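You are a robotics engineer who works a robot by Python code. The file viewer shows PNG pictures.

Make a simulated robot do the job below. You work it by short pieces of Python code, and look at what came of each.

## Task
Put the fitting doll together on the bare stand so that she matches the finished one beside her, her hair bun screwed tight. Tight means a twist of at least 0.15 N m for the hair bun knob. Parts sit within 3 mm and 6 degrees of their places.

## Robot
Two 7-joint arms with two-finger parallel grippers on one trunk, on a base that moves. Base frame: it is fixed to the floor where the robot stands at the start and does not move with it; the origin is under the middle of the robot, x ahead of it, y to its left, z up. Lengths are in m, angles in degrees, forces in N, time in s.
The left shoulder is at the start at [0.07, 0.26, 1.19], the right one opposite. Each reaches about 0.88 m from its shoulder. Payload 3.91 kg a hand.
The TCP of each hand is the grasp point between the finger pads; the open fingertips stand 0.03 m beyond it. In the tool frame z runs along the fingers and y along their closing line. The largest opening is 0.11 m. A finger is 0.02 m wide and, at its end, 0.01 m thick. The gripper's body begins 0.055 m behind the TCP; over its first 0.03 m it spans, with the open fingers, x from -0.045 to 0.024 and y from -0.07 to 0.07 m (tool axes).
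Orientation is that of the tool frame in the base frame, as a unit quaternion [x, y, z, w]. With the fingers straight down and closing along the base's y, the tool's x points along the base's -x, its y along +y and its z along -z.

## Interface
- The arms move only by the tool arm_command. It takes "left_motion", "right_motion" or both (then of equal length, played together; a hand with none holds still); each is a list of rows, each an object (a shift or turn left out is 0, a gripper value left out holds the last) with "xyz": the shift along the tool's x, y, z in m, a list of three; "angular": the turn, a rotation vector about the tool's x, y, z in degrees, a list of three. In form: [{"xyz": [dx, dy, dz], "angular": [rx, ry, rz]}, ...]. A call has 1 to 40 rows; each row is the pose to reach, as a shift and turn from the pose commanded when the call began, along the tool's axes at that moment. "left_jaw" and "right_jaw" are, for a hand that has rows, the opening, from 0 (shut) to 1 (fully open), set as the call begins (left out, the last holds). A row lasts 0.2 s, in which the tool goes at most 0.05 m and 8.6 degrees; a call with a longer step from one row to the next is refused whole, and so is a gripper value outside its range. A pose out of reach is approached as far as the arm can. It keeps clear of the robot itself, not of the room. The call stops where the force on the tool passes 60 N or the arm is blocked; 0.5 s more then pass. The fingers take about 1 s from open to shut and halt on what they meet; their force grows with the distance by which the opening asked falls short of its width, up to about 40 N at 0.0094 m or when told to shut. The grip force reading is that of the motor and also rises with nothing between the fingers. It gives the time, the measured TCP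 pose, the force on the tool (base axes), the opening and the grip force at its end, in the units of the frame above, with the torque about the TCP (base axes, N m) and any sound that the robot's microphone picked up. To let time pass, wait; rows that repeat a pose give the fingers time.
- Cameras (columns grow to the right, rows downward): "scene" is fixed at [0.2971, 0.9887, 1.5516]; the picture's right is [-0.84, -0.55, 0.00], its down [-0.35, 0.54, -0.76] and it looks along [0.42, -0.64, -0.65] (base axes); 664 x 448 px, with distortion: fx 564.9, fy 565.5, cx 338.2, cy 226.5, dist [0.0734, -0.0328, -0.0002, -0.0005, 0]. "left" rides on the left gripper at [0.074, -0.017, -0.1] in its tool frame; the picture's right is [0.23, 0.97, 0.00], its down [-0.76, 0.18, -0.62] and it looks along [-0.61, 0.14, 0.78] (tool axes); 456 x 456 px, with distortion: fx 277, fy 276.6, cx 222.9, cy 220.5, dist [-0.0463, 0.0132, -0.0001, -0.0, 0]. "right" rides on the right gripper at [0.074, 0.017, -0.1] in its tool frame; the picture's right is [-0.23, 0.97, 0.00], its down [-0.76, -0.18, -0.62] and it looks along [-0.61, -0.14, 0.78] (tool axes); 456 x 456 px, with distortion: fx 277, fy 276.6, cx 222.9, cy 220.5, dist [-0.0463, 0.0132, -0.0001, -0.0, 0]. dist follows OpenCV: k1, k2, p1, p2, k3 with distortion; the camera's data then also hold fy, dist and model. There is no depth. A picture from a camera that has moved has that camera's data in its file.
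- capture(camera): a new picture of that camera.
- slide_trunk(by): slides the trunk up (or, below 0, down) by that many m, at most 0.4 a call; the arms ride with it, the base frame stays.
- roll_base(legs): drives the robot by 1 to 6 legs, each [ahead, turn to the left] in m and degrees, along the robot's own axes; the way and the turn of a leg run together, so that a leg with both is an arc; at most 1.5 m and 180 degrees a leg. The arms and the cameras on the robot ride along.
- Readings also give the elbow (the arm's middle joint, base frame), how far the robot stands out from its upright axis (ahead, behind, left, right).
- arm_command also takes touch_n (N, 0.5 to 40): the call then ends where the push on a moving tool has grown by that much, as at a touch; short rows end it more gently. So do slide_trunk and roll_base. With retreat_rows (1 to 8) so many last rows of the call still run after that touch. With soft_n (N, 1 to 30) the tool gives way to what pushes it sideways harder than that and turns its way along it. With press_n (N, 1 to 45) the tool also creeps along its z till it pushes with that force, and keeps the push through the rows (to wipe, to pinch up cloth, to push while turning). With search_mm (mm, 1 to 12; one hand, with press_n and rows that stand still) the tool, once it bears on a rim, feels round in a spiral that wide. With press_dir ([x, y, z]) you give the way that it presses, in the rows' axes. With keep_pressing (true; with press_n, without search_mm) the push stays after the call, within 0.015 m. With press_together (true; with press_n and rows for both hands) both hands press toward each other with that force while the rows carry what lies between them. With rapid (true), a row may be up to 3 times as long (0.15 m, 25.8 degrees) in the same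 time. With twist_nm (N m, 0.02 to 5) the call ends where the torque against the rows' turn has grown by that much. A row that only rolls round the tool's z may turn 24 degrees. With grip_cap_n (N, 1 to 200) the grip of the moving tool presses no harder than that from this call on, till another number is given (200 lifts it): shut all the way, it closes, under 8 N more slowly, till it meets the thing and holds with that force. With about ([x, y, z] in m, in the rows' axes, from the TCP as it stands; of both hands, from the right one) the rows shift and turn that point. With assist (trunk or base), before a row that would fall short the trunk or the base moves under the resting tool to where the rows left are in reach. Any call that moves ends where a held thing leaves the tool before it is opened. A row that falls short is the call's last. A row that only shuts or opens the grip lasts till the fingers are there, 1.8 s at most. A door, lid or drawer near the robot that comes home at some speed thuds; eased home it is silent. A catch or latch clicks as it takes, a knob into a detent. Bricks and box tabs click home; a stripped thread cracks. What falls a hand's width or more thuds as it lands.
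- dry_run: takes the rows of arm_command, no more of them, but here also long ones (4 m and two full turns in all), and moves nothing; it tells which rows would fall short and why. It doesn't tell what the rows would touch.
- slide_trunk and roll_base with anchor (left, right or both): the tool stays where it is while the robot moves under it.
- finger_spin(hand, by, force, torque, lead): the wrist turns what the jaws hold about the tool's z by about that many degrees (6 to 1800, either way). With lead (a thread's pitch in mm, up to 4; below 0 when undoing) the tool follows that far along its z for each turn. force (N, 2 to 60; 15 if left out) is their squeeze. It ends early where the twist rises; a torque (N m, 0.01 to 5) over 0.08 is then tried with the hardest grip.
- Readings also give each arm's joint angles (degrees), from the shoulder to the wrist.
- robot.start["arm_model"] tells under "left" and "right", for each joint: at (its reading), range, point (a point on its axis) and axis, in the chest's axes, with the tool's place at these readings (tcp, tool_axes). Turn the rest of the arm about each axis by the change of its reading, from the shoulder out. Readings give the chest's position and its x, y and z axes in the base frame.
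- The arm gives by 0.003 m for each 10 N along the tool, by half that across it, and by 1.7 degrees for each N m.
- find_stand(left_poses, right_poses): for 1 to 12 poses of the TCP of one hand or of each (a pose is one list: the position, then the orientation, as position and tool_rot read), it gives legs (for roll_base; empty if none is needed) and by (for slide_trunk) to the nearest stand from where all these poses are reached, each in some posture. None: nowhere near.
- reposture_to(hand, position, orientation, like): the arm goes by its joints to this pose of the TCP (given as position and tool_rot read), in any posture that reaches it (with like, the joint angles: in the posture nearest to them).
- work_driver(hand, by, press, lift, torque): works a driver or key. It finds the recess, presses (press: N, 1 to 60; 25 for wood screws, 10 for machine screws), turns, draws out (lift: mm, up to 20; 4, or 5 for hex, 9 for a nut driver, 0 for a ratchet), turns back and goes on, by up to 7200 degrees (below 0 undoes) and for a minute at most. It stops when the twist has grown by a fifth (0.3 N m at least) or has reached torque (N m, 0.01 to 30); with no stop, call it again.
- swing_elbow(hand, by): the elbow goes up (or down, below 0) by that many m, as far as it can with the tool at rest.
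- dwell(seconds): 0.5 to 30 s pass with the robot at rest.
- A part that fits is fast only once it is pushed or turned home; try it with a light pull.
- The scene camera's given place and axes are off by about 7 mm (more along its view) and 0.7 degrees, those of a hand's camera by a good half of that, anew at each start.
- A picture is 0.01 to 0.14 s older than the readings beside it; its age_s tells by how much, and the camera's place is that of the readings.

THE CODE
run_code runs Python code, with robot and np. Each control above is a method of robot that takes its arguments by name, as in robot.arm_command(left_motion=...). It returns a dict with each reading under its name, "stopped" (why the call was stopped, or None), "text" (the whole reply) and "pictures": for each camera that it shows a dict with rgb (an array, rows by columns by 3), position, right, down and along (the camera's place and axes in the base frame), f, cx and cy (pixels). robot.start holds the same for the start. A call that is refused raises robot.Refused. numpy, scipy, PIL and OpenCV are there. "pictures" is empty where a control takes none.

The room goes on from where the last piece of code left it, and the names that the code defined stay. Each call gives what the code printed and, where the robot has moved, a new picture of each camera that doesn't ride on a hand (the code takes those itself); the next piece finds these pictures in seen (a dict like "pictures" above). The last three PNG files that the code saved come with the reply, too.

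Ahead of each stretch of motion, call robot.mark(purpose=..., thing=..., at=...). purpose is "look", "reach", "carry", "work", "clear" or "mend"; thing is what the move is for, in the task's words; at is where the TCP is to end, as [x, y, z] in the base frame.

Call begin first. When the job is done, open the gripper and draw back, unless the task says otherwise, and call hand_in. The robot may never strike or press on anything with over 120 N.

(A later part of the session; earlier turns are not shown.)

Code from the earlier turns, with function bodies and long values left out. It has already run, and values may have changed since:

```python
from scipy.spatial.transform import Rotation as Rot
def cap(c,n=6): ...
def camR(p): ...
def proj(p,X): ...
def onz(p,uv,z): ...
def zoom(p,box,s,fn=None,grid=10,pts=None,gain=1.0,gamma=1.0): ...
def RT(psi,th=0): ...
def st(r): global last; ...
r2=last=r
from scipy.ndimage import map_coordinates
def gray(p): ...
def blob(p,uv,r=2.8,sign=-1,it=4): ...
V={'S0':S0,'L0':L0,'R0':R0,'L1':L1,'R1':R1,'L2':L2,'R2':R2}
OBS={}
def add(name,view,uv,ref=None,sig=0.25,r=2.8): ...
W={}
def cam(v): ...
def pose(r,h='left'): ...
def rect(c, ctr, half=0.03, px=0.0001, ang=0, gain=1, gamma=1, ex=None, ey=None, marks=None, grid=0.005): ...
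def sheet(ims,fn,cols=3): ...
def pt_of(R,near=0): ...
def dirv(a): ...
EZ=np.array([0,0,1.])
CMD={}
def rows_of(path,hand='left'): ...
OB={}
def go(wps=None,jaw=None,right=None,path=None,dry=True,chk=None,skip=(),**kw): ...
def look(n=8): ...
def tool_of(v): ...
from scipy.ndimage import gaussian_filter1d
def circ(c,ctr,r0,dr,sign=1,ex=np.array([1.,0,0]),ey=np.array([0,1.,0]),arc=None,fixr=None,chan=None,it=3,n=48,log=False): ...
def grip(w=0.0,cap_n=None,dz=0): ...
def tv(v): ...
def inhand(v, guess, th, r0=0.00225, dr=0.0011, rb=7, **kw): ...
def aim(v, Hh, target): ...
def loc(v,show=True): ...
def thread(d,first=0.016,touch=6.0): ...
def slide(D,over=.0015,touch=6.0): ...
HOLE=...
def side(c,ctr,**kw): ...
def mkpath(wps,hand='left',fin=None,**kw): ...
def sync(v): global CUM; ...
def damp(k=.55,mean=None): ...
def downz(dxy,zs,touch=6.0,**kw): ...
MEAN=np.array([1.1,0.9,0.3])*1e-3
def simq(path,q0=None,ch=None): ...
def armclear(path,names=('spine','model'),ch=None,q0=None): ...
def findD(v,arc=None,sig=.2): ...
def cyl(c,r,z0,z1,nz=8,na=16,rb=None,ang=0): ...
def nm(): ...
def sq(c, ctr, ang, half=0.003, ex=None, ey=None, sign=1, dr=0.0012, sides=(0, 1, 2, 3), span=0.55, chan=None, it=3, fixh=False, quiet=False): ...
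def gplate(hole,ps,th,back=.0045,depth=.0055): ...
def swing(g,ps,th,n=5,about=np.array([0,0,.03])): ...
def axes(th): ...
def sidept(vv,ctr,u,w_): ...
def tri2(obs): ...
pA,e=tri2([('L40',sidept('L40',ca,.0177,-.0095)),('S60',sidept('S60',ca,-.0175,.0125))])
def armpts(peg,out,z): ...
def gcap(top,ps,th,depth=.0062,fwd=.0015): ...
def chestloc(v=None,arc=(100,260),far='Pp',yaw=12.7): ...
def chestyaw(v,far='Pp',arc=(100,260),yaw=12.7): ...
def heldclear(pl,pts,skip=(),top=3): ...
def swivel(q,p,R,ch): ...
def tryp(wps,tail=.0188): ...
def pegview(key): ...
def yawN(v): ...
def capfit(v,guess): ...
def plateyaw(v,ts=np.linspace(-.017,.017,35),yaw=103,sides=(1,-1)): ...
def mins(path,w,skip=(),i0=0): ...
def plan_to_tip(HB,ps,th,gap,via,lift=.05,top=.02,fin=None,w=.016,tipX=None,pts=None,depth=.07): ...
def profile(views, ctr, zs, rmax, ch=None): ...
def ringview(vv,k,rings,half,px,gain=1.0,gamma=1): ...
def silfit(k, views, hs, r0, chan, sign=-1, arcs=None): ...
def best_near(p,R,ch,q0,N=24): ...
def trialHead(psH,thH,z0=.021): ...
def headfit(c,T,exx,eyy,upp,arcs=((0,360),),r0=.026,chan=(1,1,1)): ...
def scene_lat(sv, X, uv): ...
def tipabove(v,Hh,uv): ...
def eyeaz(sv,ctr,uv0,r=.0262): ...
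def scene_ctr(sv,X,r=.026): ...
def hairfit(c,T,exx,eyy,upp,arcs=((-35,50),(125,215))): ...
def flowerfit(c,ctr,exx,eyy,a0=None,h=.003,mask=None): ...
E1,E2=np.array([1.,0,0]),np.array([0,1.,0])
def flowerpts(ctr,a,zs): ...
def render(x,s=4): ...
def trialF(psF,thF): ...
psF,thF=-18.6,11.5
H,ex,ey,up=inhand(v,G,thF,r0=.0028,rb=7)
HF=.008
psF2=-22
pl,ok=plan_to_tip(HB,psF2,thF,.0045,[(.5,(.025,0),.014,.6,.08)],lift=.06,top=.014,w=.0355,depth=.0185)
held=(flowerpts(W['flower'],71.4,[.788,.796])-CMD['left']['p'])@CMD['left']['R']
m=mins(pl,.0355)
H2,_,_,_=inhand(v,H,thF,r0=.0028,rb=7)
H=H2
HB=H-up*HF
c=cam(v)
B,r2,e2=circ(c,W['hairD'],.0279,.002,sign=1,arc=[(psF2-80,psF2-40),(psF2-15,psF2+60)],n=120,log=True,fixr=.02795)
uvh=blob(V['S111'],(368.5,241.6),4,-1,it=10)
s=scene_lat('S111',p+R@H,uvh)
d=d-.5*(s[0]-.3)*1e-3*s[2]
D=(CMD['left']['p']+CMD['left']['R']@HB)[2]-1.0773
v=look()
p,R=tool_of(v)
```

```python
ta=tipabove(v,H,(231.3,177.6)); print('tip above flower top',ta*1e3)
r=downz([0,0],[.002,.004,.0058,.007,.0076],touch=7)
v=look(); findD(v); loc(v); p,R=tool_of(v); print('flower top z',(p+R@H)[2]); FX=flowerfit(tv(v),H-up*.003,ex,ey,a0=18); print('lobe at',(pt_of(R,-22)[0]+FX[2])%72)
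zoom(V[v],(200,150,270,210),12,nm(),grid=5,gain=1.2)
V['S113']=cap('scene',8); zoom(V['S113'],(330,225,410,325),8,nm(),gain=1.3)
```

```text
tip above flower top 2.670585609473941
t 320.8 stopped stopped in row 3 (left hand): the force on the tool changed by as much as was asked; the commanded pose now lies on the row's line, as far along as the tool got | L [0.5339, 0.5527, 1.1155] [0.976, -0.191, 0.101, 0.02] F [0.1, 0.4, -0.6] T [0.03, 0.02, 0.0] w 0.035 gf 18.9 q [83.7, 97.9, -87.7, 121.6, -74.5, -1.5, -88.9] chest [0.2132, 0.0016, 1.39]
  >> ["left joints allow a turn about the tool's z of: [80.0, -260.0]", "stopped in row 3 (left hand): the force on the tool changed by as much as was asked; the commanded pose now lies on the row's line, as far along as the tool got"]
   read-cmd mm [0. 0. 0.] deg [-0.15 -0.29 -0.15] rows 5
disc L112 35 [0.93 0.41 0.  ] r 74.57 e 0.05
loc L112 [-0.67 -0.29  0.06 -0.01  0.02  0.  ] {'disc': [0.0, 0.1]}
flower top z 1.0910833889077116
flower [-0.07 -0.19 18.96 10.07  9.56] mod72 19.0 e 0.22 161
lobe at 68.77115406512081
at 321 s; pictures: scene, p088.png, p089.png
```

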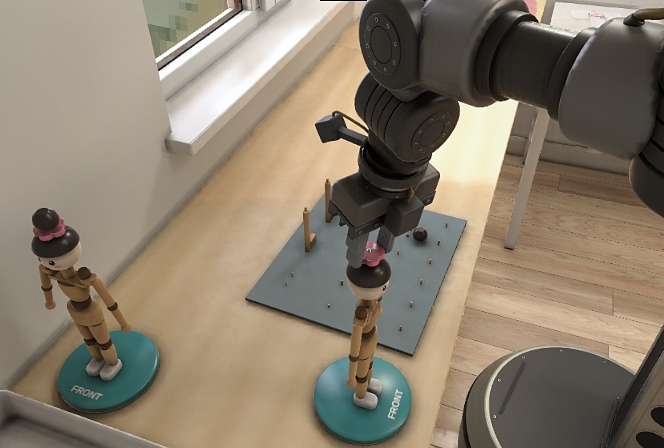

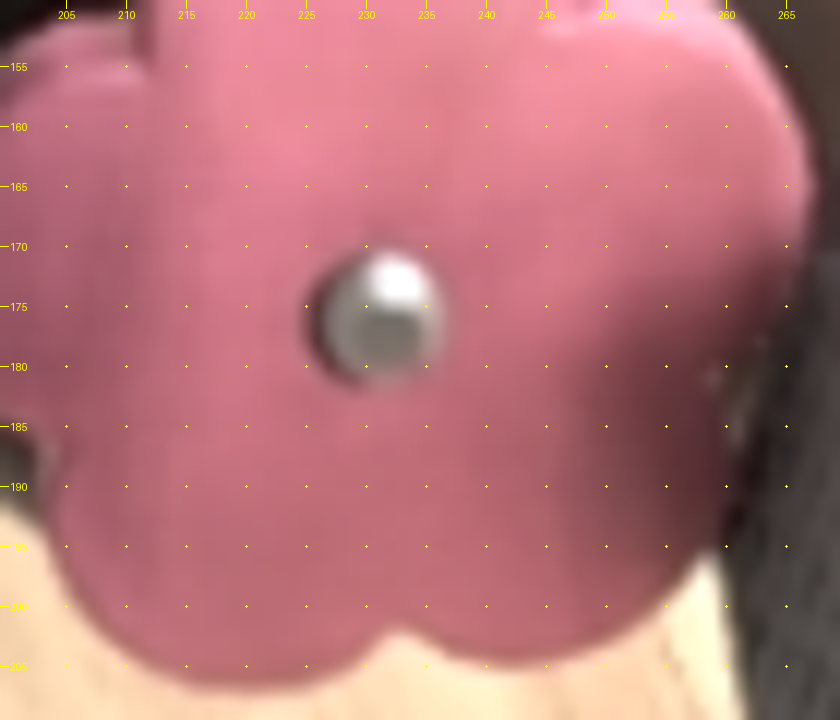

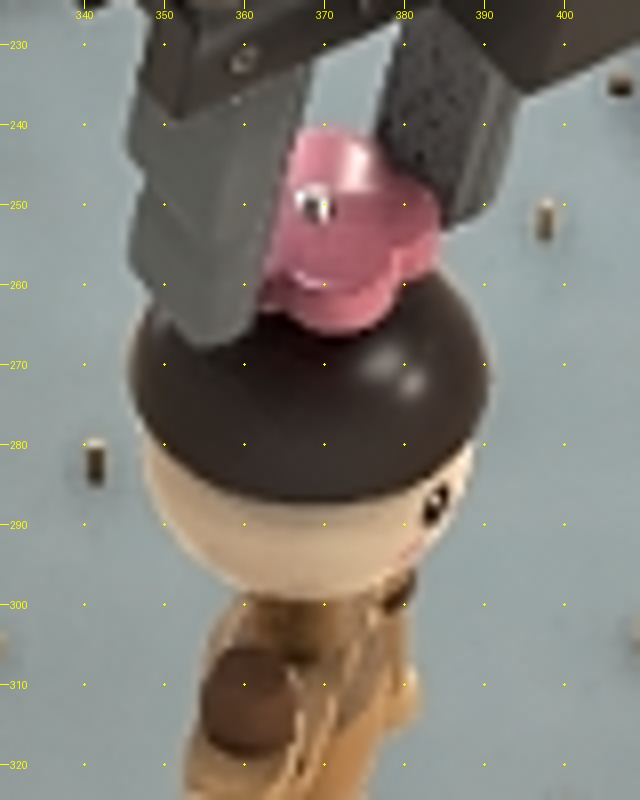

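```python
R=CMD['left']['R']; dxy=R@(.0003*ex-.0004*ey); dxy[2]=0; print(dxy*1e3)
robot.mark(purpose='mend',thing='flower',at=(CMD['left']['p']-[0,0,.0075]).tolist())
r=downz(dxy,[0,.0015,.0035,.0055,.007,.0078],touch=7)
v=look(); findD(v); loc(v); p,R=tool_of(v); print('flower top z',(p+R@H)[2]); FX=flowerfit(tv(v),H-up*.003,ex,ey,a0=18); print('lobe at',(pt_of(R,-22)[0]+FX[2])%72)
zoom(V[v],(200,150,270,210),12,nm(),grid=5,gain=1.2)
V['S114']=cap('scene',8); zoom(V['S114'],(330,225,410,325),8,nm(),gain=1.3)
```

```text
[ 0.1283 -0.4833  0.    ]
t 322.2 stopped None | L [0.5361, 0.5521, 1.1079] [0.976, -0.191, 0.101, 0.02] F [-1.0, 0.1, -0.1] T [-0.02, -0.02, 0.0] w 0.035 gf 19.2 q [82.7, 97.8, -88.7, 121.2, -72.7, -2.3, -89.3] chest [0.2134, 0.0019, 1.3901]
  >> ["left joints allow a turn about the tool's z of: [80.0, -260.0]"]
   read-cmd mm [ 0.8 -2.3  0.2] deg [-0.15 -0.29 -0.15] rows 6
disc L113 35 [-0.41  0.12  0.  ] r 74.87 e 0.05
loc L113 [ 0.29 -0.09 -0.03 -0.   -0.01  0.  ] {'disc': [0.0, -0.0]}
flower top z 1.08472395811955
flower [-0.11 -0.21 18.71  9.78  9.79] mod72 18.7 e 0.23 161
lobe at 68.44260540732706
at 322 s; pictures: scene, p090.png, p091.png
```

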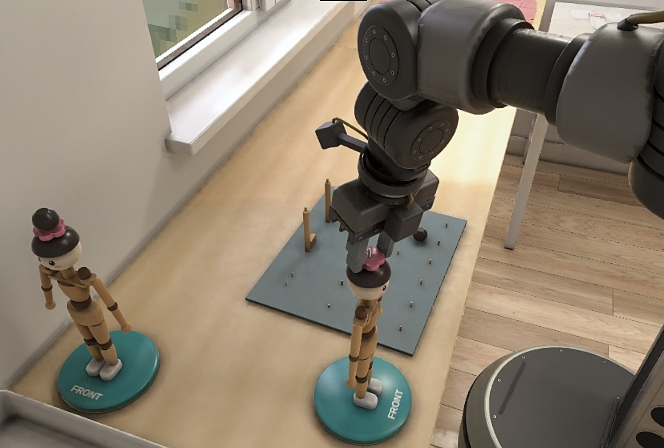

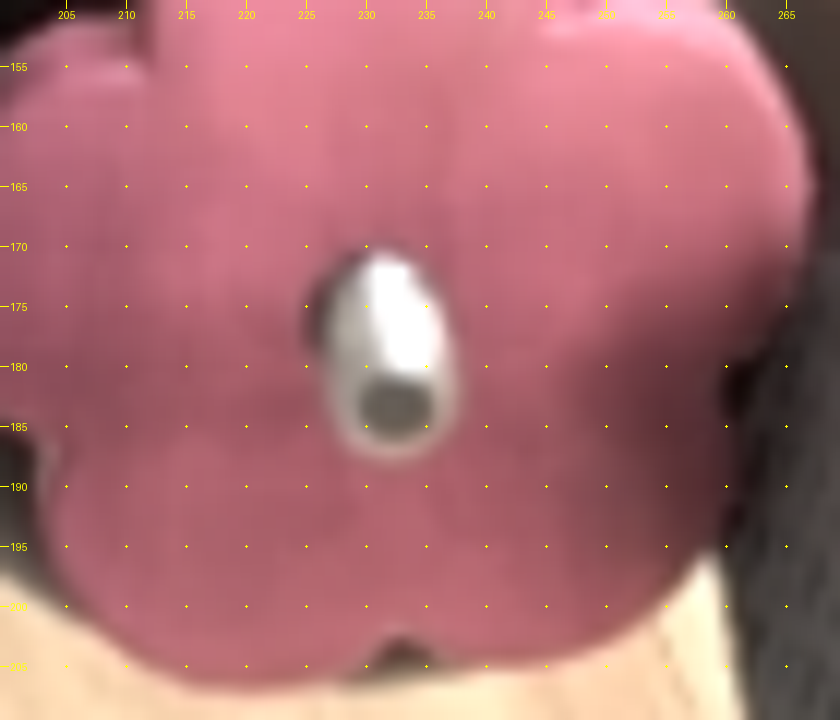

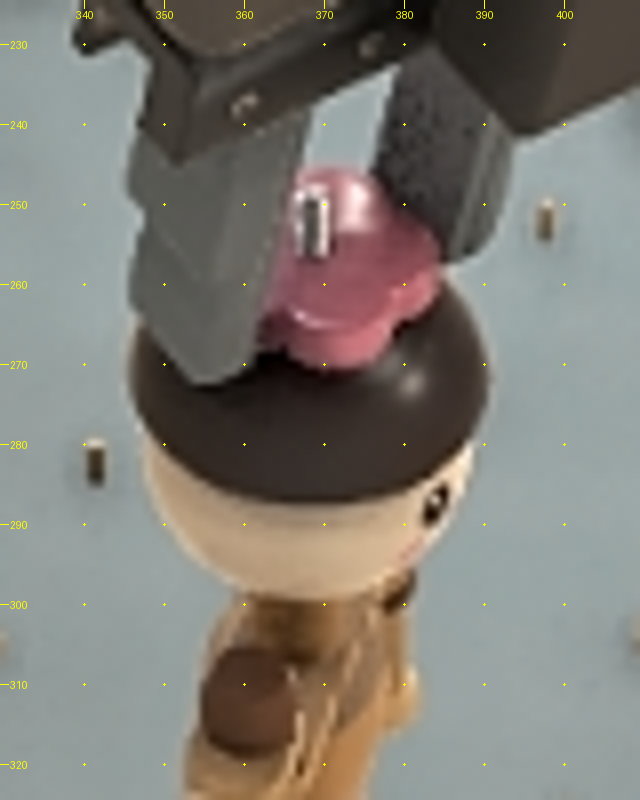

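```python
print('tip above flower top',tipabove(v,H,(232.4,183.4))*1e3)
robot.mark(purpose='clear',thing='flower',at=(CMD['left']['p']+[0,0,.03]).tolist()); r=grip(.046)
vFl=look(); findD(vFl); loc(vFl); FX=flowerfit(cam(vFl),np.r_[W['st'][:2],1.0823],E1,E2,a0=68)
obs=[]
for vv in('L82','L83','L84','L95'):
    c=cam(vv); X,r_,e=circ(c,W['bun']+[0,.0005,0],.007,.0015,sign=0); print(vv,np.round((X-W['bun'])*1e3,2),'r %.2f e %.2f'%(r_*1e3,e)); 
    if e<.1: obs.append((vv,proj(c,X)))
L=[]
for vv in V:
    c=cam(vv); X=W['bun']-[0,0,.012]; uv=proj(c,X); dd=(camR(c)@(X-c['position'])); d=c['position']-X
    if vv[0] in 'LR' and dd[2]>0 and 15<uv[0]<440 and 15<uv[1]<235 and np.linalg.norm(dd)<.4: L.append((vv,round(float(np.linalg.norm(dd)),2),round(np.degrees(np.arctan2(d[1],d[0]))),round(np.degrees(np.arcsin(d[2]/np.linalg.norm(d))))))
print(L); L.sort(key=lambda l:l[3]+l[1]*60)
sheet([side(cam(vv),W['bun']-[0,0,.012],half=.034,px=.00015,gain=1.6,gamma=.8) for vv in [l[0] for l in L[:7]]+['S114']],nm(),cols=4); print(L[:7])
```

```text
tip above flower top 10.884910361971135
t 322.8 stopped None | L [0.5363, 0.5523, 1.1081] [0.976, -0.19, 0.101, 0.02] F [-0.3, -0.4, 0.0] T [-0.01, 0.01, -0.03] w 0.046 gf 0.1 q [82.7, 97.8, -88.7, 121.2, -72.8, -2.3, -89.3] chest [0.2134, 0.0018, 1.3901]
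  >> ["left joints allow a turn about the tool's z of: [80.0, -260.0]"]
   read-cmd mm [ 1.  -2.1  0.4] deg [-0.16 -0.29 -0.04] rows 1
disc L114 34 [-0.42  0.11  0.  ] r 74.90 e 0.08
loc L114 [ 0.3  -0.08 -0.03 -0.   -0.01  0.  ] {'disc': [0.0, -0.0]}
flower [ 0.54  0.27 67.96  9.79  9.68] mod72 68.0 e 0.17 180
L82 [-0.64  0.41  0.  ] r 6.90 e 0.05
L83 [ 0.31 -0.48  0.  ] r 7.04 e 0.04
L84 [ 0.02 -0.27  0.  ] r 7.01 e 0.05
L95 [-0.11  0.1   0.  ] r 6.96 e 0.05
[('R1', 0.39, -106, 69), ('L3', 0.35, 63, 69), ('L24', 0.14, 41, 82), ('L25', 0.14, 49, 80), ('L40', 0.19, -88, 48), ('L41', 0.18, -88, 47), ('L68', 0.17, -14, 59), ('L82', 0.16, 144, 75), ('L83', 0.14, 144, 72), ('L84', 0.14, 145, 72), ('L95', 0.17, 110, 68), ('L96', 0.16, 110, 67)]
[('L41', 0.18, -88, 47), ('L40', 0.19, -88, 48), ('L68', 0.17, -14, 59), ('L96', 0.16, 110, 67), ('L95', 0.17, 110, 68), ('L83', 0.14, 144, 72), ('L84', 0.14, 145, 72)]
at 323 s; pictures: scene, p092.png
```

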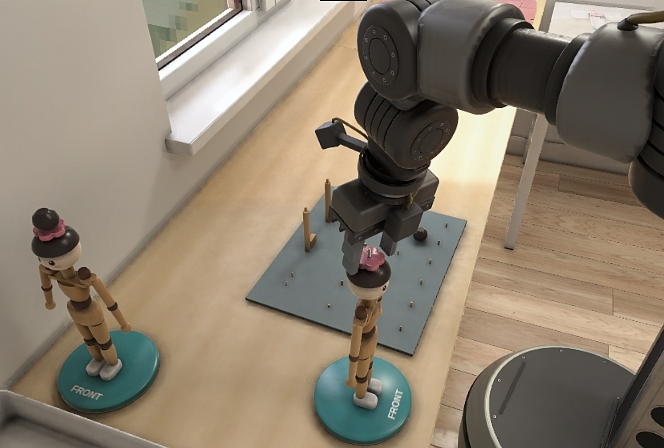

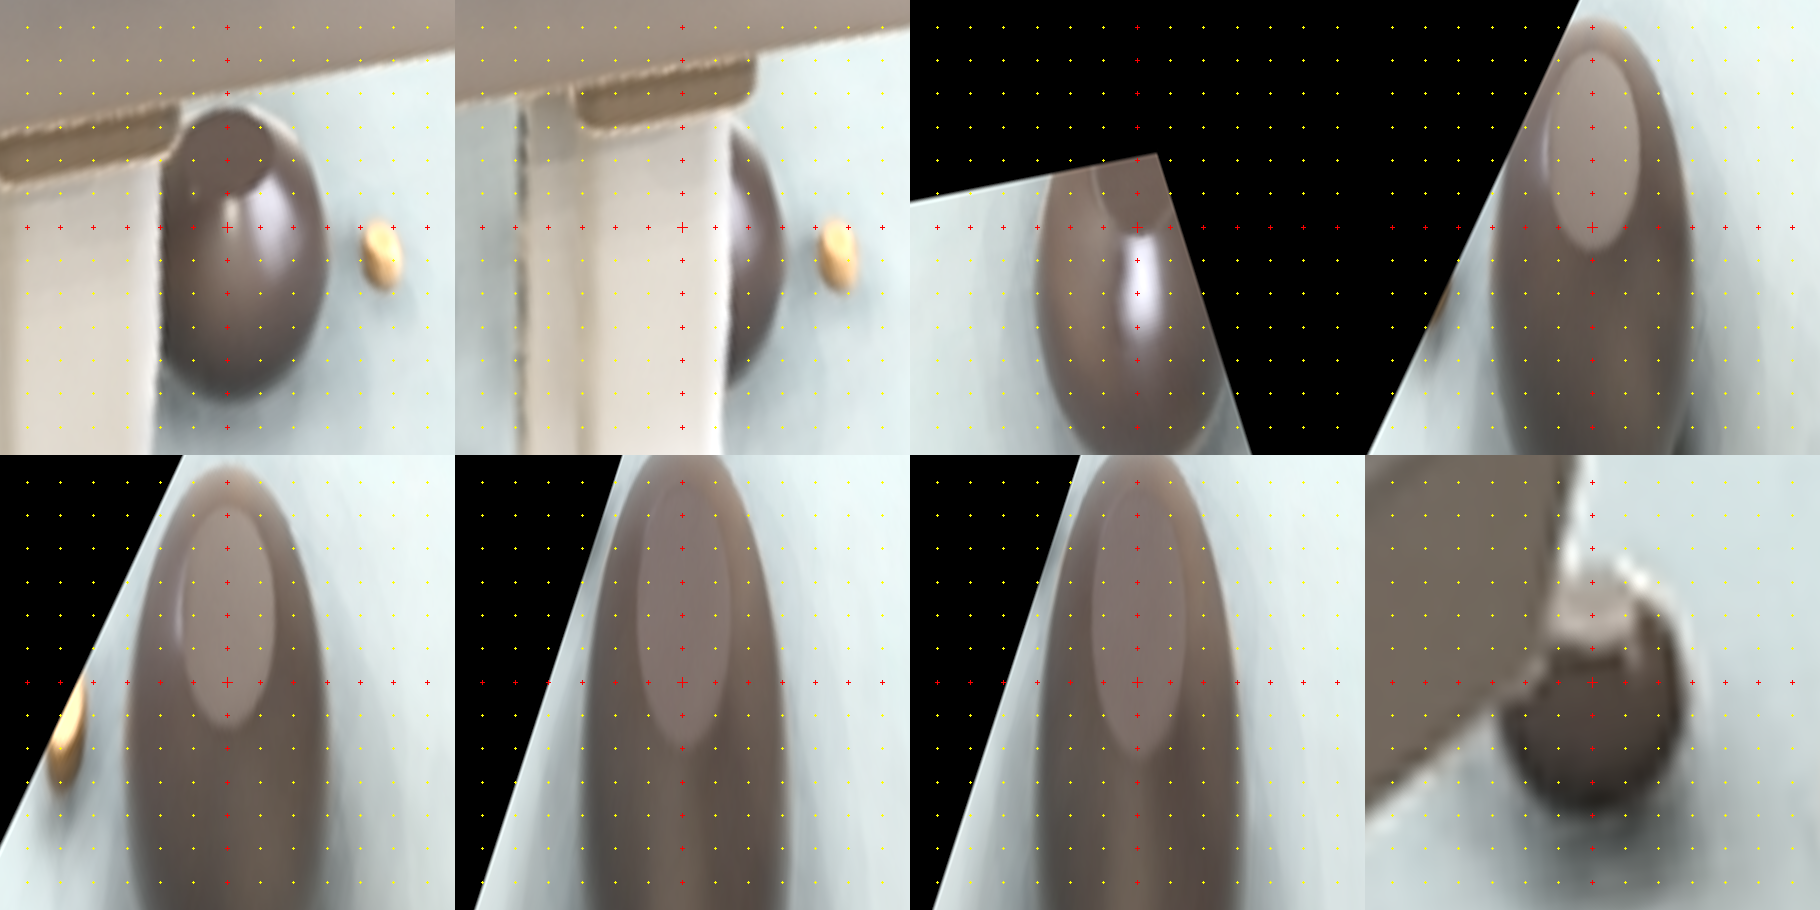

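```python
c=cam('L41'); X,r_,e=circ(c,W['bun'],.007,.0015,sign=0,arc=[(-130,100)]); obs.append(('L41',proj(c,X))); Xb,e=tri2(obs); print('bun top',Xb,e); W['bun']=Xb
cb=W['bun']-[0,0,.012]; pU,e=tri2([('L41',sidept('L41',cb,.0228,-.002)),('L82',(278.7,7.8))]); print('peg',pU,e,(pU-W['bun'])*1e3); OB['pegU']=cyl(pU,.0025,.788,pU[2],3,8)
hs=np.array([0,2.5,5,8,11,14,17,20,23,25.5])*1e-3
PB=silfit('bun',['L82','L83','L95','L41','S100','S108','S91'][:5],hs,np.array([7,10,12.2,14,14.8,14.8,14,12.5,10,8])*1e-3,[-1,.3,1.2],sign=1)
sheet([ringview(vv,'bun',PB,.022,0,gain=1.5,gamma=.8) for vv in('L83','L41','S100')],nm())
qn=np.array(last['left_joint angles']); ch0=np.array(last['chest position']); Rv=lambda ps:Rot.from_matrix(RT(ps,0)).as_quat().tolist()
print(robot.find_stand(left_poses=[(W['st']+[0,0,z]).tolist()+Rv(-20) for z in(.055,.02)]+[(W['bun']+[0,0,.008]).tolist()+Rv(-20)])['text'])
for dx,dz in[(-.08,.033),(-.12,.033),(-.16,.033),(-.16,0),(-.2,.033)]:
    ch=ch0+[dx,0,dz]; st_=CMD['left']['p']+[dx,0,dz]; gB=W['bun']+[0,0,.009]; c0=dict(CMD['left']); CMD['left']=dict(c0,p=st_)
    pl=mkpath([(st_+[0,0,.015],-22,thF,.01),(np.r_[.56,.33,1.06],-15,5,.1),(gB+[0,0,.08],-10,0,.06),(gB,-10,0)]); CMD['left']=dict(p=gB,R=RT(-10,0),psi=-10)
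    hv=W['st']+[0,0,.038]; pl2=mkpath([(gB+[0,0,.06],-10,0,.04),(np.r_[.58,.43,hv[2]+.014],-10,0,.1),(hv+[0,0,.014],-10,0,.012),(hv,-10,0)]); CMD['left']=c0
    S=simq(pl+pl2,qn,ch); print(dx,dz,'pick',np.round(S[len(pl)-1][0]),'top',np.round(S[-1][0]),'margin',round(S[-1][2]),'min',round(min(s[2] for s in S)),'err',round(max(s[1] for s in S)*1e3,1))
```

```text
bun top [0.6332 0.1734 0.8131] [array([ 1.6, -0.8]), array([-1.4,  0.5]), array([-0.6, -0. ]), array([ 0.1, -0.3]), array([0.4, 0.1])]
peg [0.6569 0.1807 0.7917] [array([0.3, 0. ]), array([ 0.1, -0.4])] [ 23.6641   7.2972 -21.3677]
bun [(0, np.float64(6.9)), (2, np.float64(9.2)), (5, np.float64(11.4)), (8, np.float64(14.1)), (11, np.float64(14.4)), (14, np.float64(15.0)), (17, np.float64(14.4)), (20, np.float64(13.5)), (23, np.float64(10.0)), (26, np.float64(5.8))] e 0.19
legs: []
by: 0.0
-0.08 0.033 pick [  60.   14. -108.   61.  -54.  -14.  -53.] top [ 105.   76. -115.  103.  -80.    1.  -74.] margin 4 min 2 err 0.0
-0.12 0.033 pick [  61.    9. -109.   47.  -54.   -7.  -59.] top [ 104.   70. -116.   95.  -78.    4.  -76.] margin 6 min 4 err 0.0
-0.16 0.033 pick [  60.   -2. -116.   20.  -53.    9.  -67.] top [ 103.   64. -115.   85.  -76.    7.  -79.] margin 8 min 4 err 0.0
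-0.16 0 pick [  65.    5. -111.   39.  -56.    1.  -62.] top [ 110.   63. -121.   86.  -78.   10.  -78.] margin 6 min 3 err 0.0
-0.2 0.033 pick [  61.   -8. -147.   13.  -18.   46.  -21.] top [ 105.   56. -123.   75.  -71.   13.  -81.] margin 13 min 0 err 124.3
at 323 s; pictures: scene, p093.png
```

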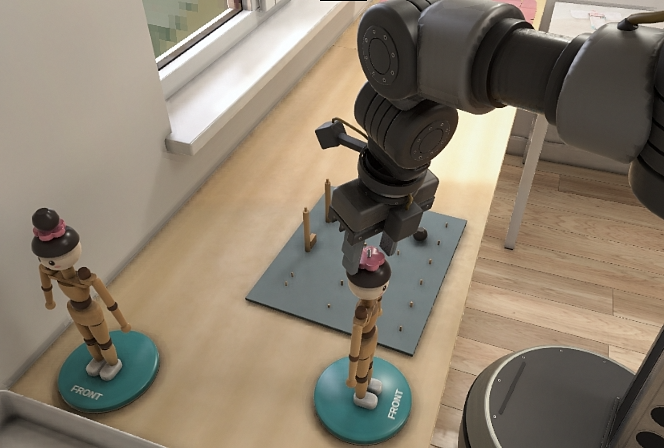

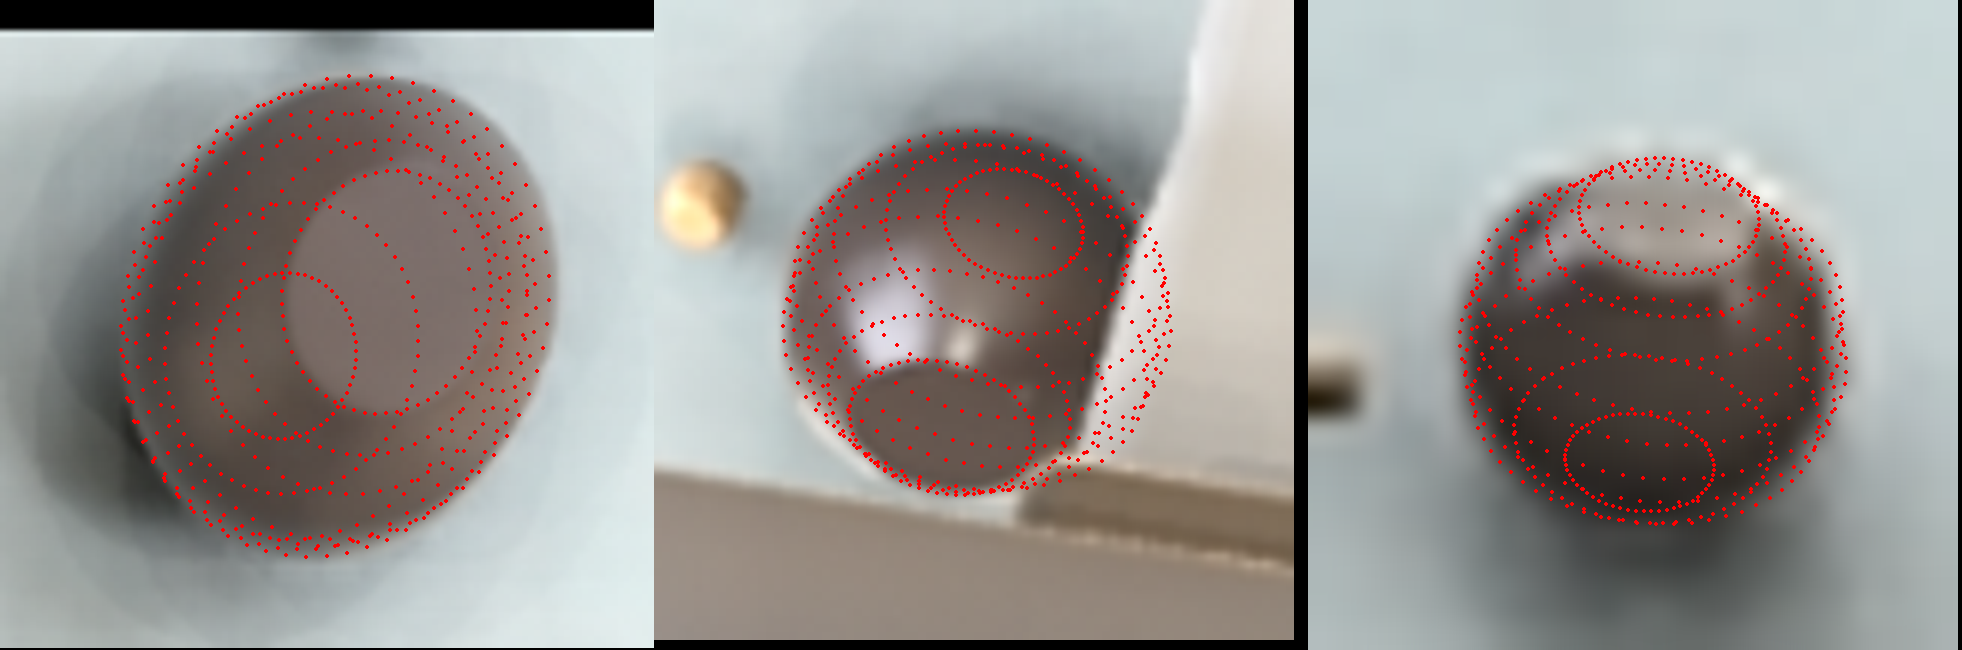

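```python
OB['flowerD']=flowerpts(np.r_[W['st'][:2],0],68,[1.0775,1.0853]); OB['bun']=np.vstack([cyl(W['bun'],r,W['bun'][2]-h,W['bun'][2]-h,1,24) for h,r in PB])
gB=W['bun']+[0,0,-.0135+.022]
robot.mark(purpose='clear',thing='flower',at=(CMD['left']['p']+[0,0,.033]).tolist())
p_a=pose(last)[0]; r=robot.slide_trunk(by=.033); st(r); print(pose(r)[0]-p_a)
robot.mark(purpose='reach',thing='hair bun',at=gB.tolist())
r=robot.roll_base(legs=[[-.12,0]]); st(r); print(r['text'])
p,R=pose(r); CMD['left']=dict(p=p+[0.,.0015,.0005],R=R,psi=pt_of(R,-22)[0]); CUM=MEAN.copy()
v=look(); findD(v); c=cam(v); zoom(V[v],(0,0,456,300),3,nm(),grid=20,pts=proj(c,[W['c1'],W['c3'],W['st'],W['disc'],W['bun']]))
V['S115']=cap('scene',8); zoom(V['S115'],(320,230,420,420),6,nm())
```

```text
t 323.8 stopped None | L [0.5346, 0.5535, 1.1415] [0.976, -0.191, 0.101, 0.02] F [0.1, -0.2, 0.2] T [0.02, -0.01, 0.03] w 0.046 gf 0.1 q [83.5, 97.9, -88.6, 121.4, -73.5, -2.0, -89.1] chest [0.2139, 0.0013, 1.4211]
[-0.0017  0.0012  0.0334]
t 325.7 stopped None | L [0.4162, 0.5513, 1.1405] [0.976, -0.192, 0.097, 0.019] F [0.4, -0.2, 0.3] T [-0.04, 0.01, -0.01] w 0.046 gf 0.1 q [83.4, 97.6, -88.5, 121.3, -73.8, -2.1, -88.9] chest [0.0938, 0.0008, 1.4212]
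time_s: 325.7
left_position: [0.4162, 0.5513, 1.1405]
left_tool_rot: [0.976, -0.192, 0.097, 0.019]
left_wrist_force: [0.4, -0.2, 0.3]
left_ft_torque: [-0.04, 0.01, -0.01]
left_grip_width: 0.046
left_gripper_force: 0.1
left_joint angles: [83.4, 97.6, -88.5, 121.3, -73.8, -2.1, -88.9]
left_elbow: [0.1434, 0.6408, 1.4248]
right_position: [0.4599, -0.2205, 1.3148]
right_tool_rot: [0.26, 0.966, -0.002, 0.0]
right_wrist_force: [0.5, -0.4, 0.5]
right_ft_torque: [0.0, 0.04, -0.04]
right_grip_width: 0.11
right_gripper_force: 0.0
right_joint angles: [131.5, 35.6, -106.4, 139.3, -69.8, 28.1, -136.1]
right_elbow: [0.4117, -0.4552, 1.6302]
trunk travel left (down, up): [-0.931, 0.009]
robot x, y, heading: [0.0909, 0.0052, 0.1]
stands out: [0.416, 0.284, 0.705, 0.529]
chest position: [0.0938, 0.0008, 1.4212]
chest axes: [[1.0, -0.0003, -0.0011], [0.0003, 1.0, -0.0002], [0.0011, 0.0002, 1.0]]
disc L115 32 [-0.75 -0.6   0.  ] r 74.52 e 0.05
at 326 s; pictures: scene, p094.png, p095.png
```

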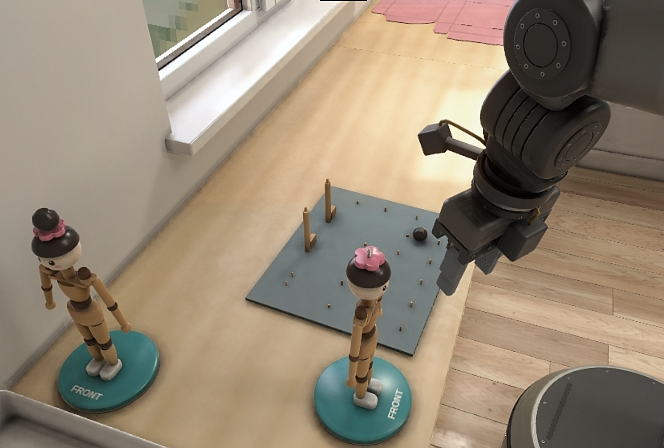

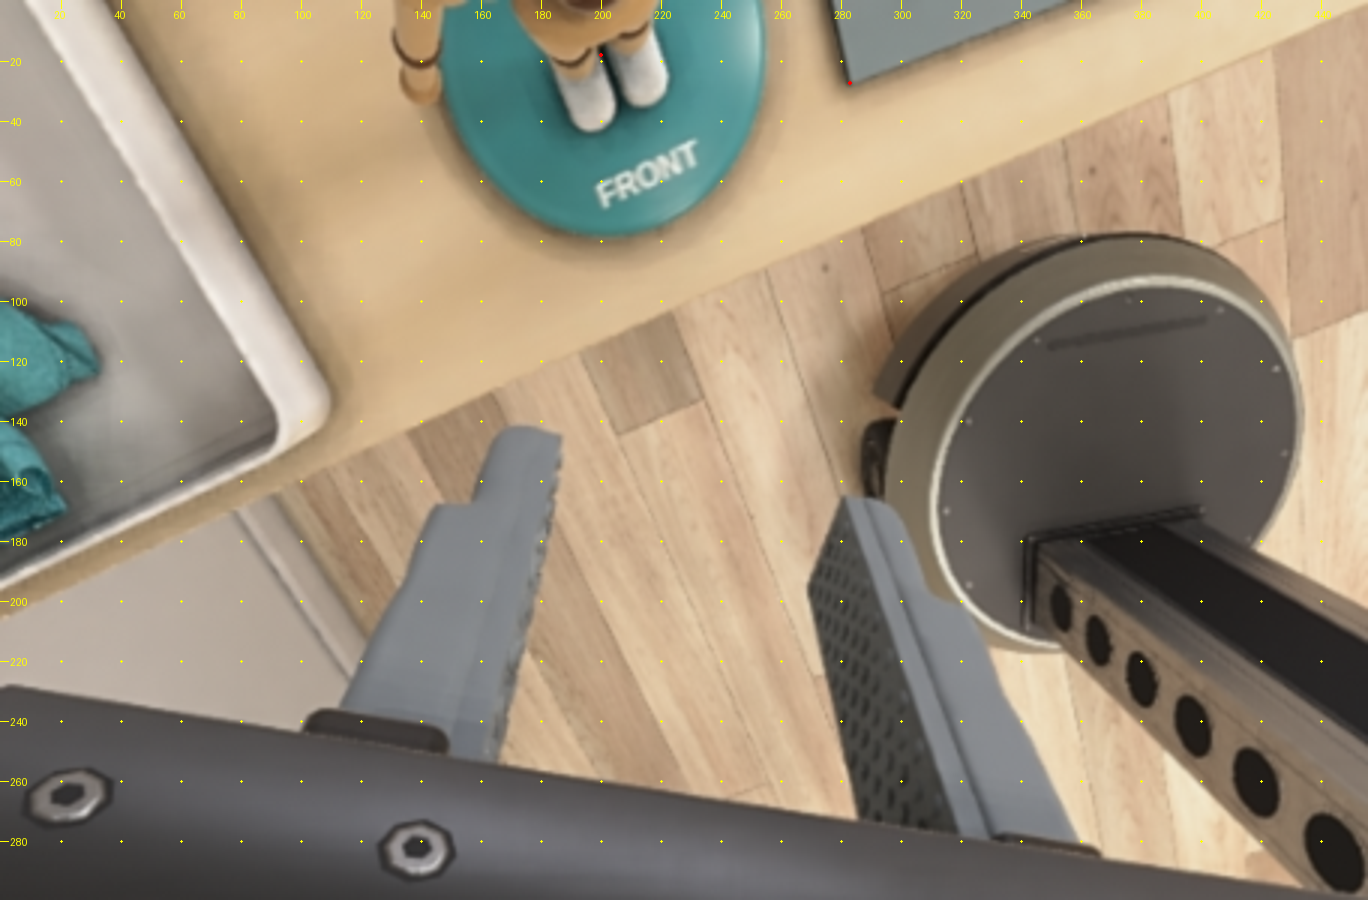

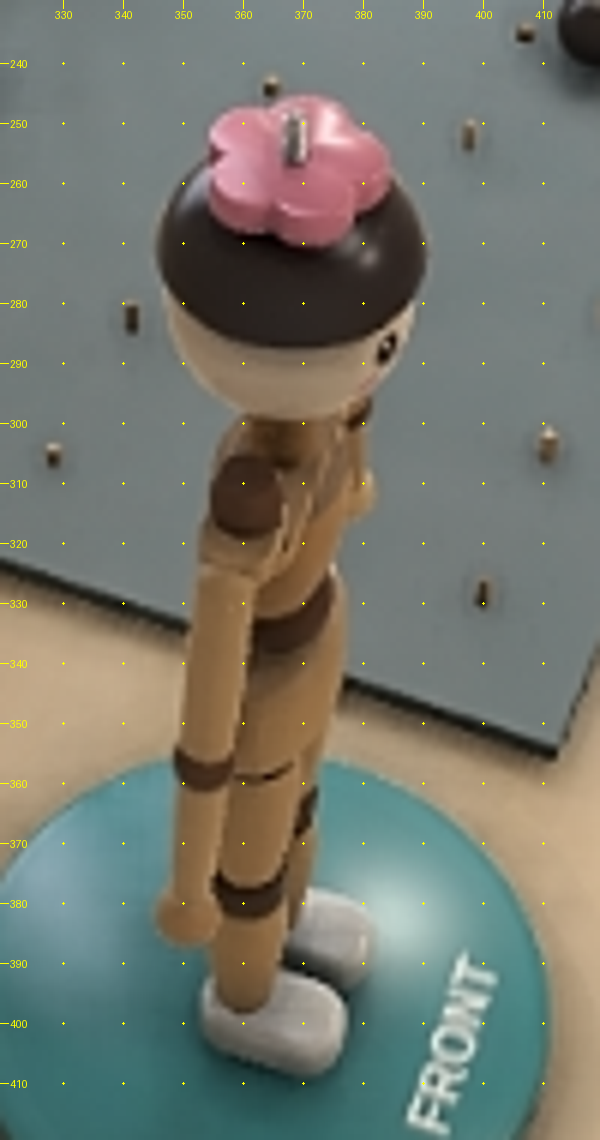

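```python
loc(v); sync(v); CUM=MEAN.copy()
psB=25; RB=RT(psB,0); gB=W['bun']+[0,0,-.0135+.0225]; p0=CMD['left']['p']; ps0,th0=pt_of(CMD['left']['R'],CMD['left']['psi'])
wps=[(np.r_[.45,.42,1.10],-10,9,.1),(gB+[-.01,.01,.10],psB-3,0,.07),(gB+[0,0,.012],psB,0)]; pl=mkpath(wps); m=mins(pl,.043); print(len(pl),m)
hv=W['st']+[0,0,.004+.0115+.0225]; c0=dict(CMD['left']); CMD['left']=dict(p=gB,R=RB,psi=psB)
pl2=mkpath([(gB+[0,0,.06],psB,0,.04),(np.r_[.58,.43,hv[2]+.012],psB,0,.1),(hv+[0,0,.012],psB,0,.011),(hv,psB,0)]); CMD['left']=c0
armclear(pl+[(gB,RB,psB)],names=('hairD','armN')); armclear(pl+[(gB,RB,psB)]+pl2,names=('hairD',)); t_=robot.dry_run(left_motion=rows_of(pl+[(gB,RB,psB)]+pl2))['text']; print(t_)
if 'every row' in t_ and min(x[0] for k,x in m.items() if k!='bun')>10:
    r=go(path=pl,jaw=.043,dry=False)
    v=look(); c=cam(v); zoom(V[v],(100,40,380,270),4,nm(),grid=20,pts=proj(c,[W['bun'],pU,pA]),gain=1.4)
    V['S116']=cap('scene',8); zoom(V['S116'],(395,200,445,255),14,nm(),gain=1.4)
```

```text
loc L115 [ 0.53  0.42  0.08  0.02 -0.02  0.  ] {'disc': [-0.0, -0.0]}
sync L115 [0.09 0.5  0.05] cum [1.2 1.4 0.3] [-22.24  11.46]
16 {'bun': (7.2, 14), 'pegs': (22.8, 15), 'pegU': (24.2, 15), 'pegA': (27.5, 15), 'hairD': (70.1, 2), 'flowerD': (71.3, 2)}
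arm clear {'hairD': (159, 'fl', 4), 'armN': (196, 'fl', 6)} end q [  60.   10. -107.   48.  -55.   -8.  -25.] min margin 8 err 0.0 elbow [0.49 0.29 1.23]
arm clear {'hairD': (142, 'fl', 32)} end q [ 104.   70. -115.   95.  -78.    4.  -41.] min margin 3 err 0.0 elbow [0.32 0.61 1.45]
every row is in reach
t 329.3 stopped None | L [0.6344, 0.1699, 0.8353] [0.976, 0.217, -0.001, 0.001] F [1.1, -0.3, 0.6] T [-0.02, 0.03, 0.02] w 0.0434 gf 0.1 q [61.5, 10.6, -105.6, 50.6, -56.5, -9.0, -23.8] chest [0.0925, -0.0004, 1.4215]
  >> ["left joints allow a turn about the tool's z of: [170.0, -350.0]"]
   read-cmd mm [ 1.2 -3.5  1.2] deg [-0.14  0.09  0.07] rows 16
at 329 s; pictures: scene, p096.png, p097.png
```

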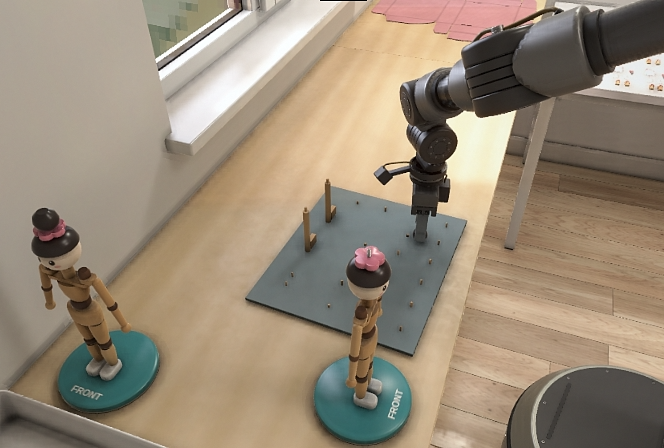

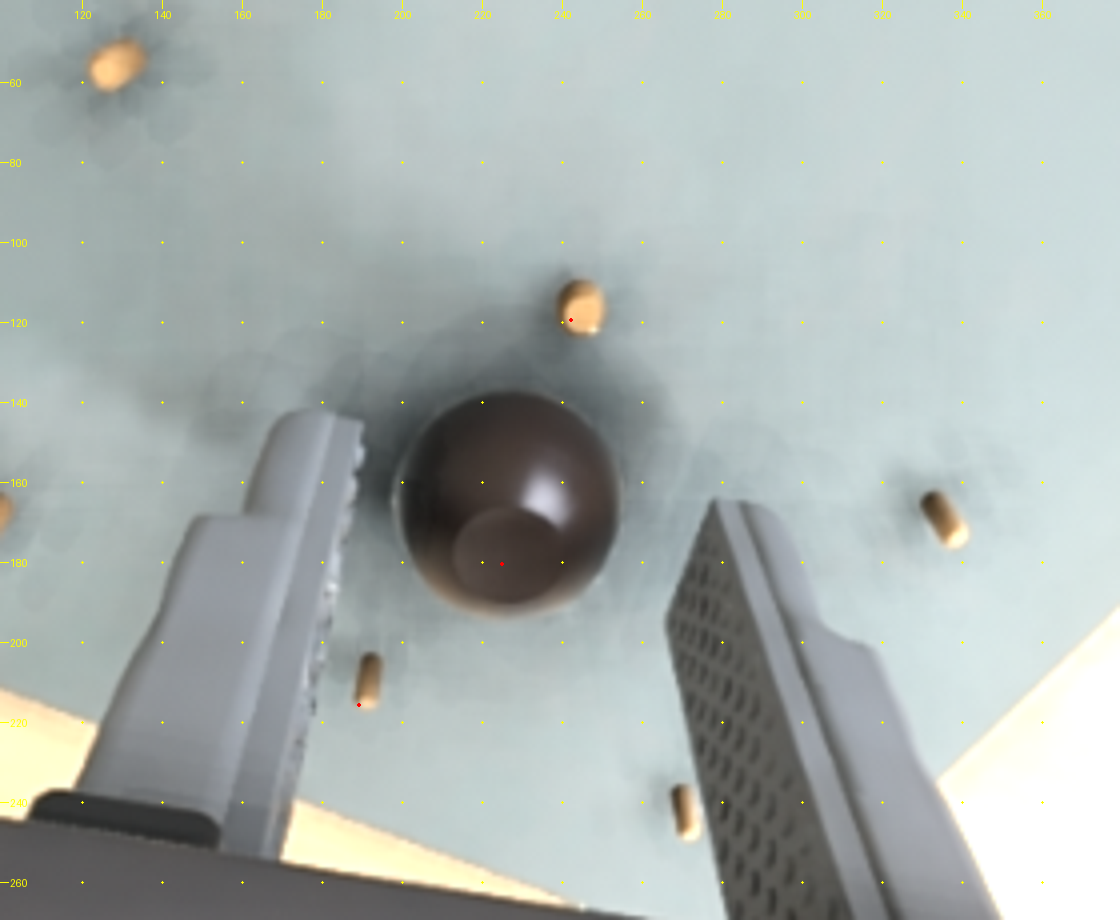

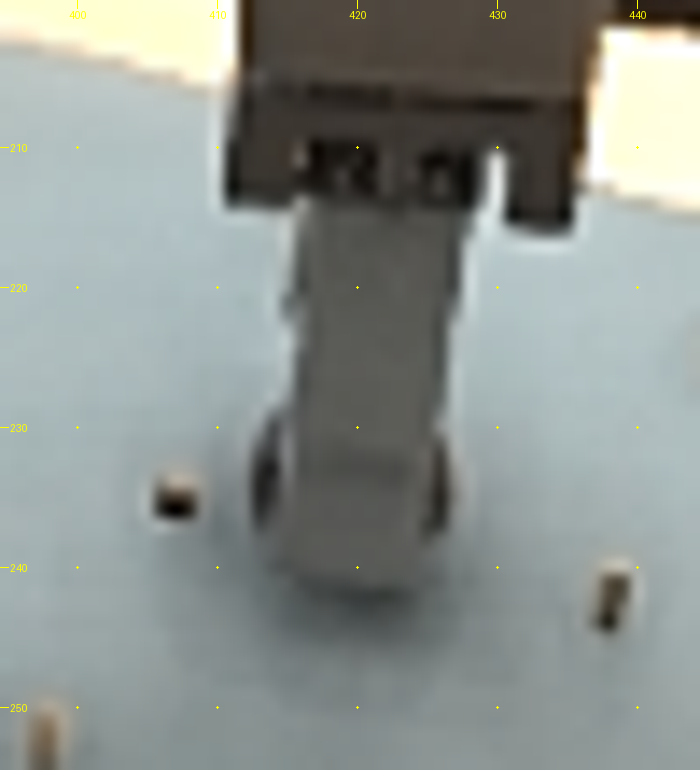

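```python
def bunfit(c,T,exx,eyy,upp,arcs=((-50,55),(130,230)),tarcs=((30,140),(170,300))):
    for dr in(.002,.0008): T,r_,e=circ(c,T,.007,dr,sign=0,ex=exx,ey=eyy,arc=list(tarcs),log=True,fixr=.007 if dr>.001 else None)
    S=T-upp*.0135; d=S-c['position']; L=np.linalg.norm(d); d/=L; e1=exx-d*(exx@d); e1/=np.linalg.norm(e1); e2=np.cross(d,e1)*np.sign(np.cross(d,e1)@eyy)
    S2,r2,e2_=circ(c,S,.015,.002,sign=1,ex=e1,ey=e2,arc=list(arcs),n=120,log=True)
    dd=(S2-c['position']); S3=c['position']+dd*((S-c['position'])@upp)/(dd@upp); o=S3-S
    print('top r %.2f e %.2f; ball r %.2f e %.2f; centre offset ahead %.2f left %.2f'%(r_*1e3,e,r2/np.sqrt(1+(r2/L)**2)*1e3,e2_,o@exx*1e3,o@eyy*1e3)); return T,o
c=cam(v); T,o=bunfit(c,onz(c,np.array([226.3,178.3]),W['bun'][2]),dirv(psB),dirv(psB+90),EZ); OBS['bun']={v:(proj(c,T),.25)}; loc(v); sync(v); v116=v
b=.55*(CUM-MEAN); print(b*1e3,(gB-CMD['left']['p'])*1e3); c_=CMD['left']; tg=gB+b
r=go(path=[(c_['p']+(tg-c_['p'])*np.array([min(1,f*1.6)]*2+[f]),RB,psB) for f in(.35,.75,.95,1)],dry=False,jaw=.038)
v=look(); c=cam(v); T,o=bunfit(c,W['bun'],dirv(psB),dirv(psB+90),EZ); OBS['bun'][v]=(proj(c,T),.25); loc(v); p,R=tool_of(v); print('bun top in tool',R.T@(W['bun']-p)*1e3,'planned',RB.T@(W['bun']-gB)*1e3)
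ex,ey,up=axes(0); V['S117']=cap('scene',16); zoom(V['S117'],(400,210,440,255),16,nm(),gain=1.4)
sheet([rect(tv(v),R.T@(W['bun']-p),half=.03,px=.00008,ex=-ey,ey=ex,grid=.005,gain=1.6)],nm())
```

```text
top r 7.05 e 0.04; ball r 14.60 e 0.05; centre offset ahead -0.10 left -0.13
loc L116 [-1.26  0.13  0.34  0.    0.01 -0.  ] {'bun': [-0.0, 0.0]}
sync L116 [ 0.95 -1.17  2.38] cum [ 2.1 -0.3  2.7] [25.01 -0.06]
[ 0.5229 -0.6419  1.3075] [ -0.9508   1.1671 -14.3772]
t 330.3 stopped None | L [0.6328, 0.1723, 0.8229] [0.976, 0.216, -0.001, 0.001] F [0.3, 0.5, 1.0] T [-0.01, 0.0, 0.03] w 0.0381 gf 0.1 q [60.1, 9.4, -106.3, 47.2, -54.8, -8.0, -25.5] chest [0.0926, -0.0005, 1.4215]
  >> ["left joints allow a turn about the tool's z of: [170.0, -350.0]"]
   read-cmd mm [-1.  -0.5 -0.5] deg [-0.14  0.09 -0.04] rows 4
top r 7.03 e 0.04; ball r 14.44 e 0.11; centre offset ahead 0.08 left -0.05
loc L117 [-1.02 -0.15  0.47 -0.    0.01 -0.  ] {'bun': [-0.0, 0.0]}
bun top in tool [ 0.4282 -0.1052  9.689 ] planned [0. 0. 9.]
at 330 s; pictures: scene, p098.png, p099.png
```

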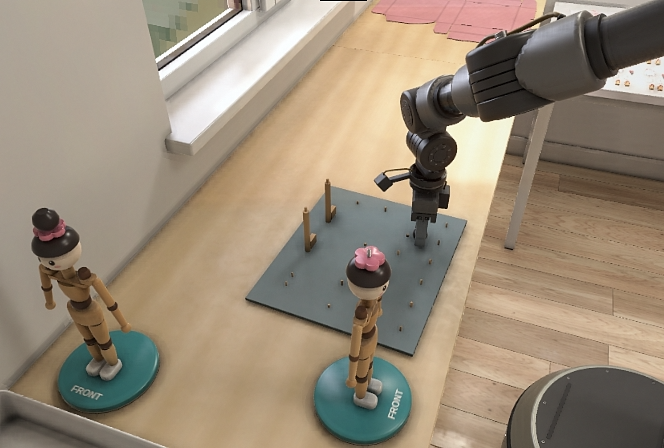

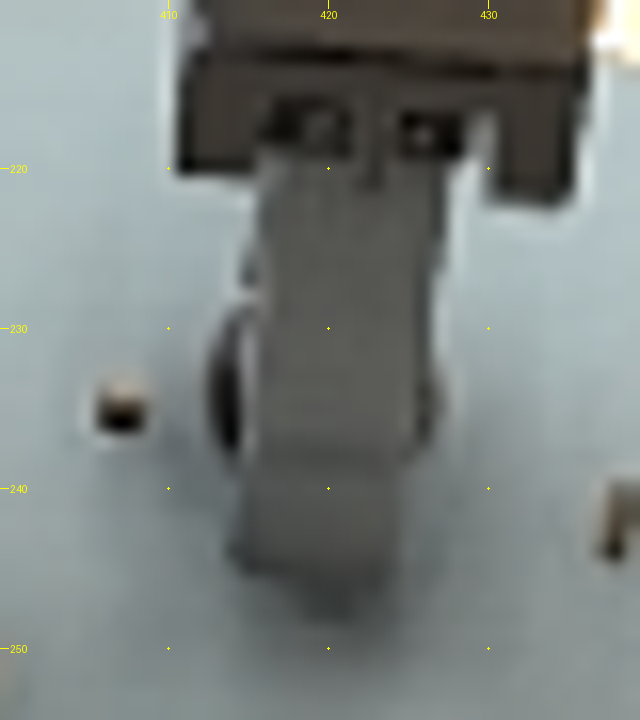

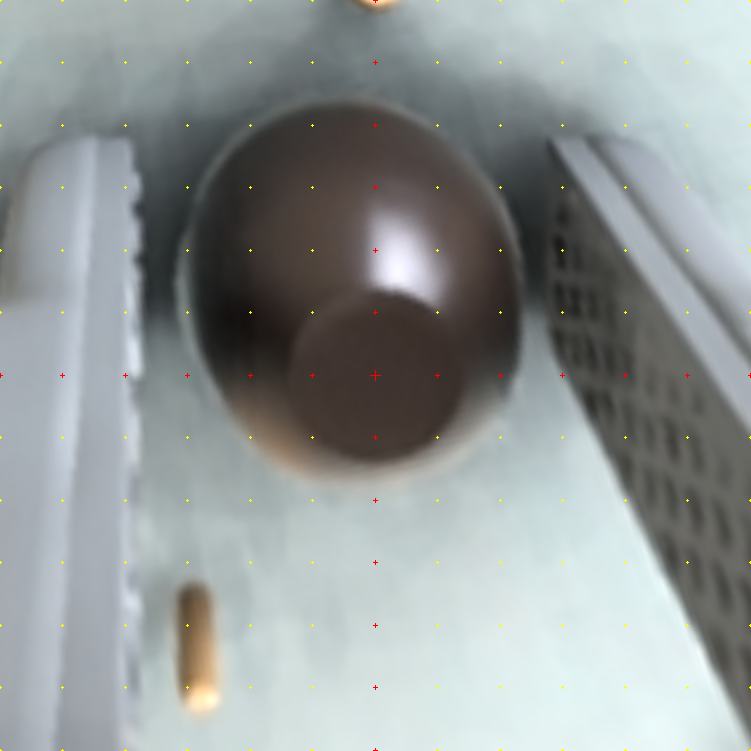

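```python
def edgeon(sv,p,R,w,ctr,zs=(.008,.012,.016,.020,.024),r=.0148,ref=None):
    c=cam(sv); g=gray(c); s=np.sign((c['position']-p)@R[:,1]); out=[]
    for z in zs:
        xs=np.arange(-.016,.016,5e-5); X=p+np.c_[xs,np.full_like(xs,s*(w/2+.006)),np.full_like(xs,z)]@R.T; uv=proj(c,X); I=map_coordinates(g,[uv[:,1],uv[:,0]],order=3); G=gaussian_filter1d(I,6,order=1,mode='nearest')
        l=np.where(np.abs(xs+.01)<.0035,-G,-9).argmax(); r_=np.where(np.abs(xs-.01)<.0035,G,-9).argmax(); out.append((z,round((xs[l]+xs[r_])/2*1e3,2),round((xs[r_]-xs[l])*1e3,1)))
    print('finger (z, centre, width)',out)
edgeon('S117',p,R,.038,None,zs=(-.03,-.025,-.02,.022,.025))
cs=cam('S108'); S=W['bun']-[0,0,.0135]; d=S-cs['position']; d/=np.linalg.norm(d); e1=R[:,0]-d*(R[:,0]@d); e1/=np.linalg.norm(e1); e2=np.cross(d,e1)
for sv in('S100','S115'):
    S2,r2,e_=circ(cam(sv),S,.0147,.003,sign=1,ex=e1,ey=e2,arc=[(-35,35),(145,215)],n=120); print(sv,'bun along tool x',round((S2-S)@e1*1e3,2),round(r2*1e3,2),round(e_,2))
im=zoom(V['S117'],(400,210,440,255),16,gain=1.4,grid=0,pts=proj(cam('S117'),[p+R@np.array([x,-y,z]) for x in(-.01,.01) for y in(.019,.03) for z in np.arange(-.03,.031,.005)]+[S+.0147*(np.cos(a)*e1+np.sin(a)*e2) for a in np.arange(0,6.28,.2)])); im.save(nm())
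```

```text
finger (z, centre, width) [(-0.03, np.float64(0.1), np.float64(21.3)), (-0.025, np.float64(0.65), np.float64(23.1)), (-0.02, np.float64(0.83), np.float64(24.0)), (0.022, np.float64(0.23), np.float64(20.2)), (0.025, np.float64(0.3), np.float64(20.4))]
S100 bun along tool x 0.38 14.53 0.08
S115 bun along tool x 0.37 14.53 0.08
at 330 s; pictures: p100.png
```

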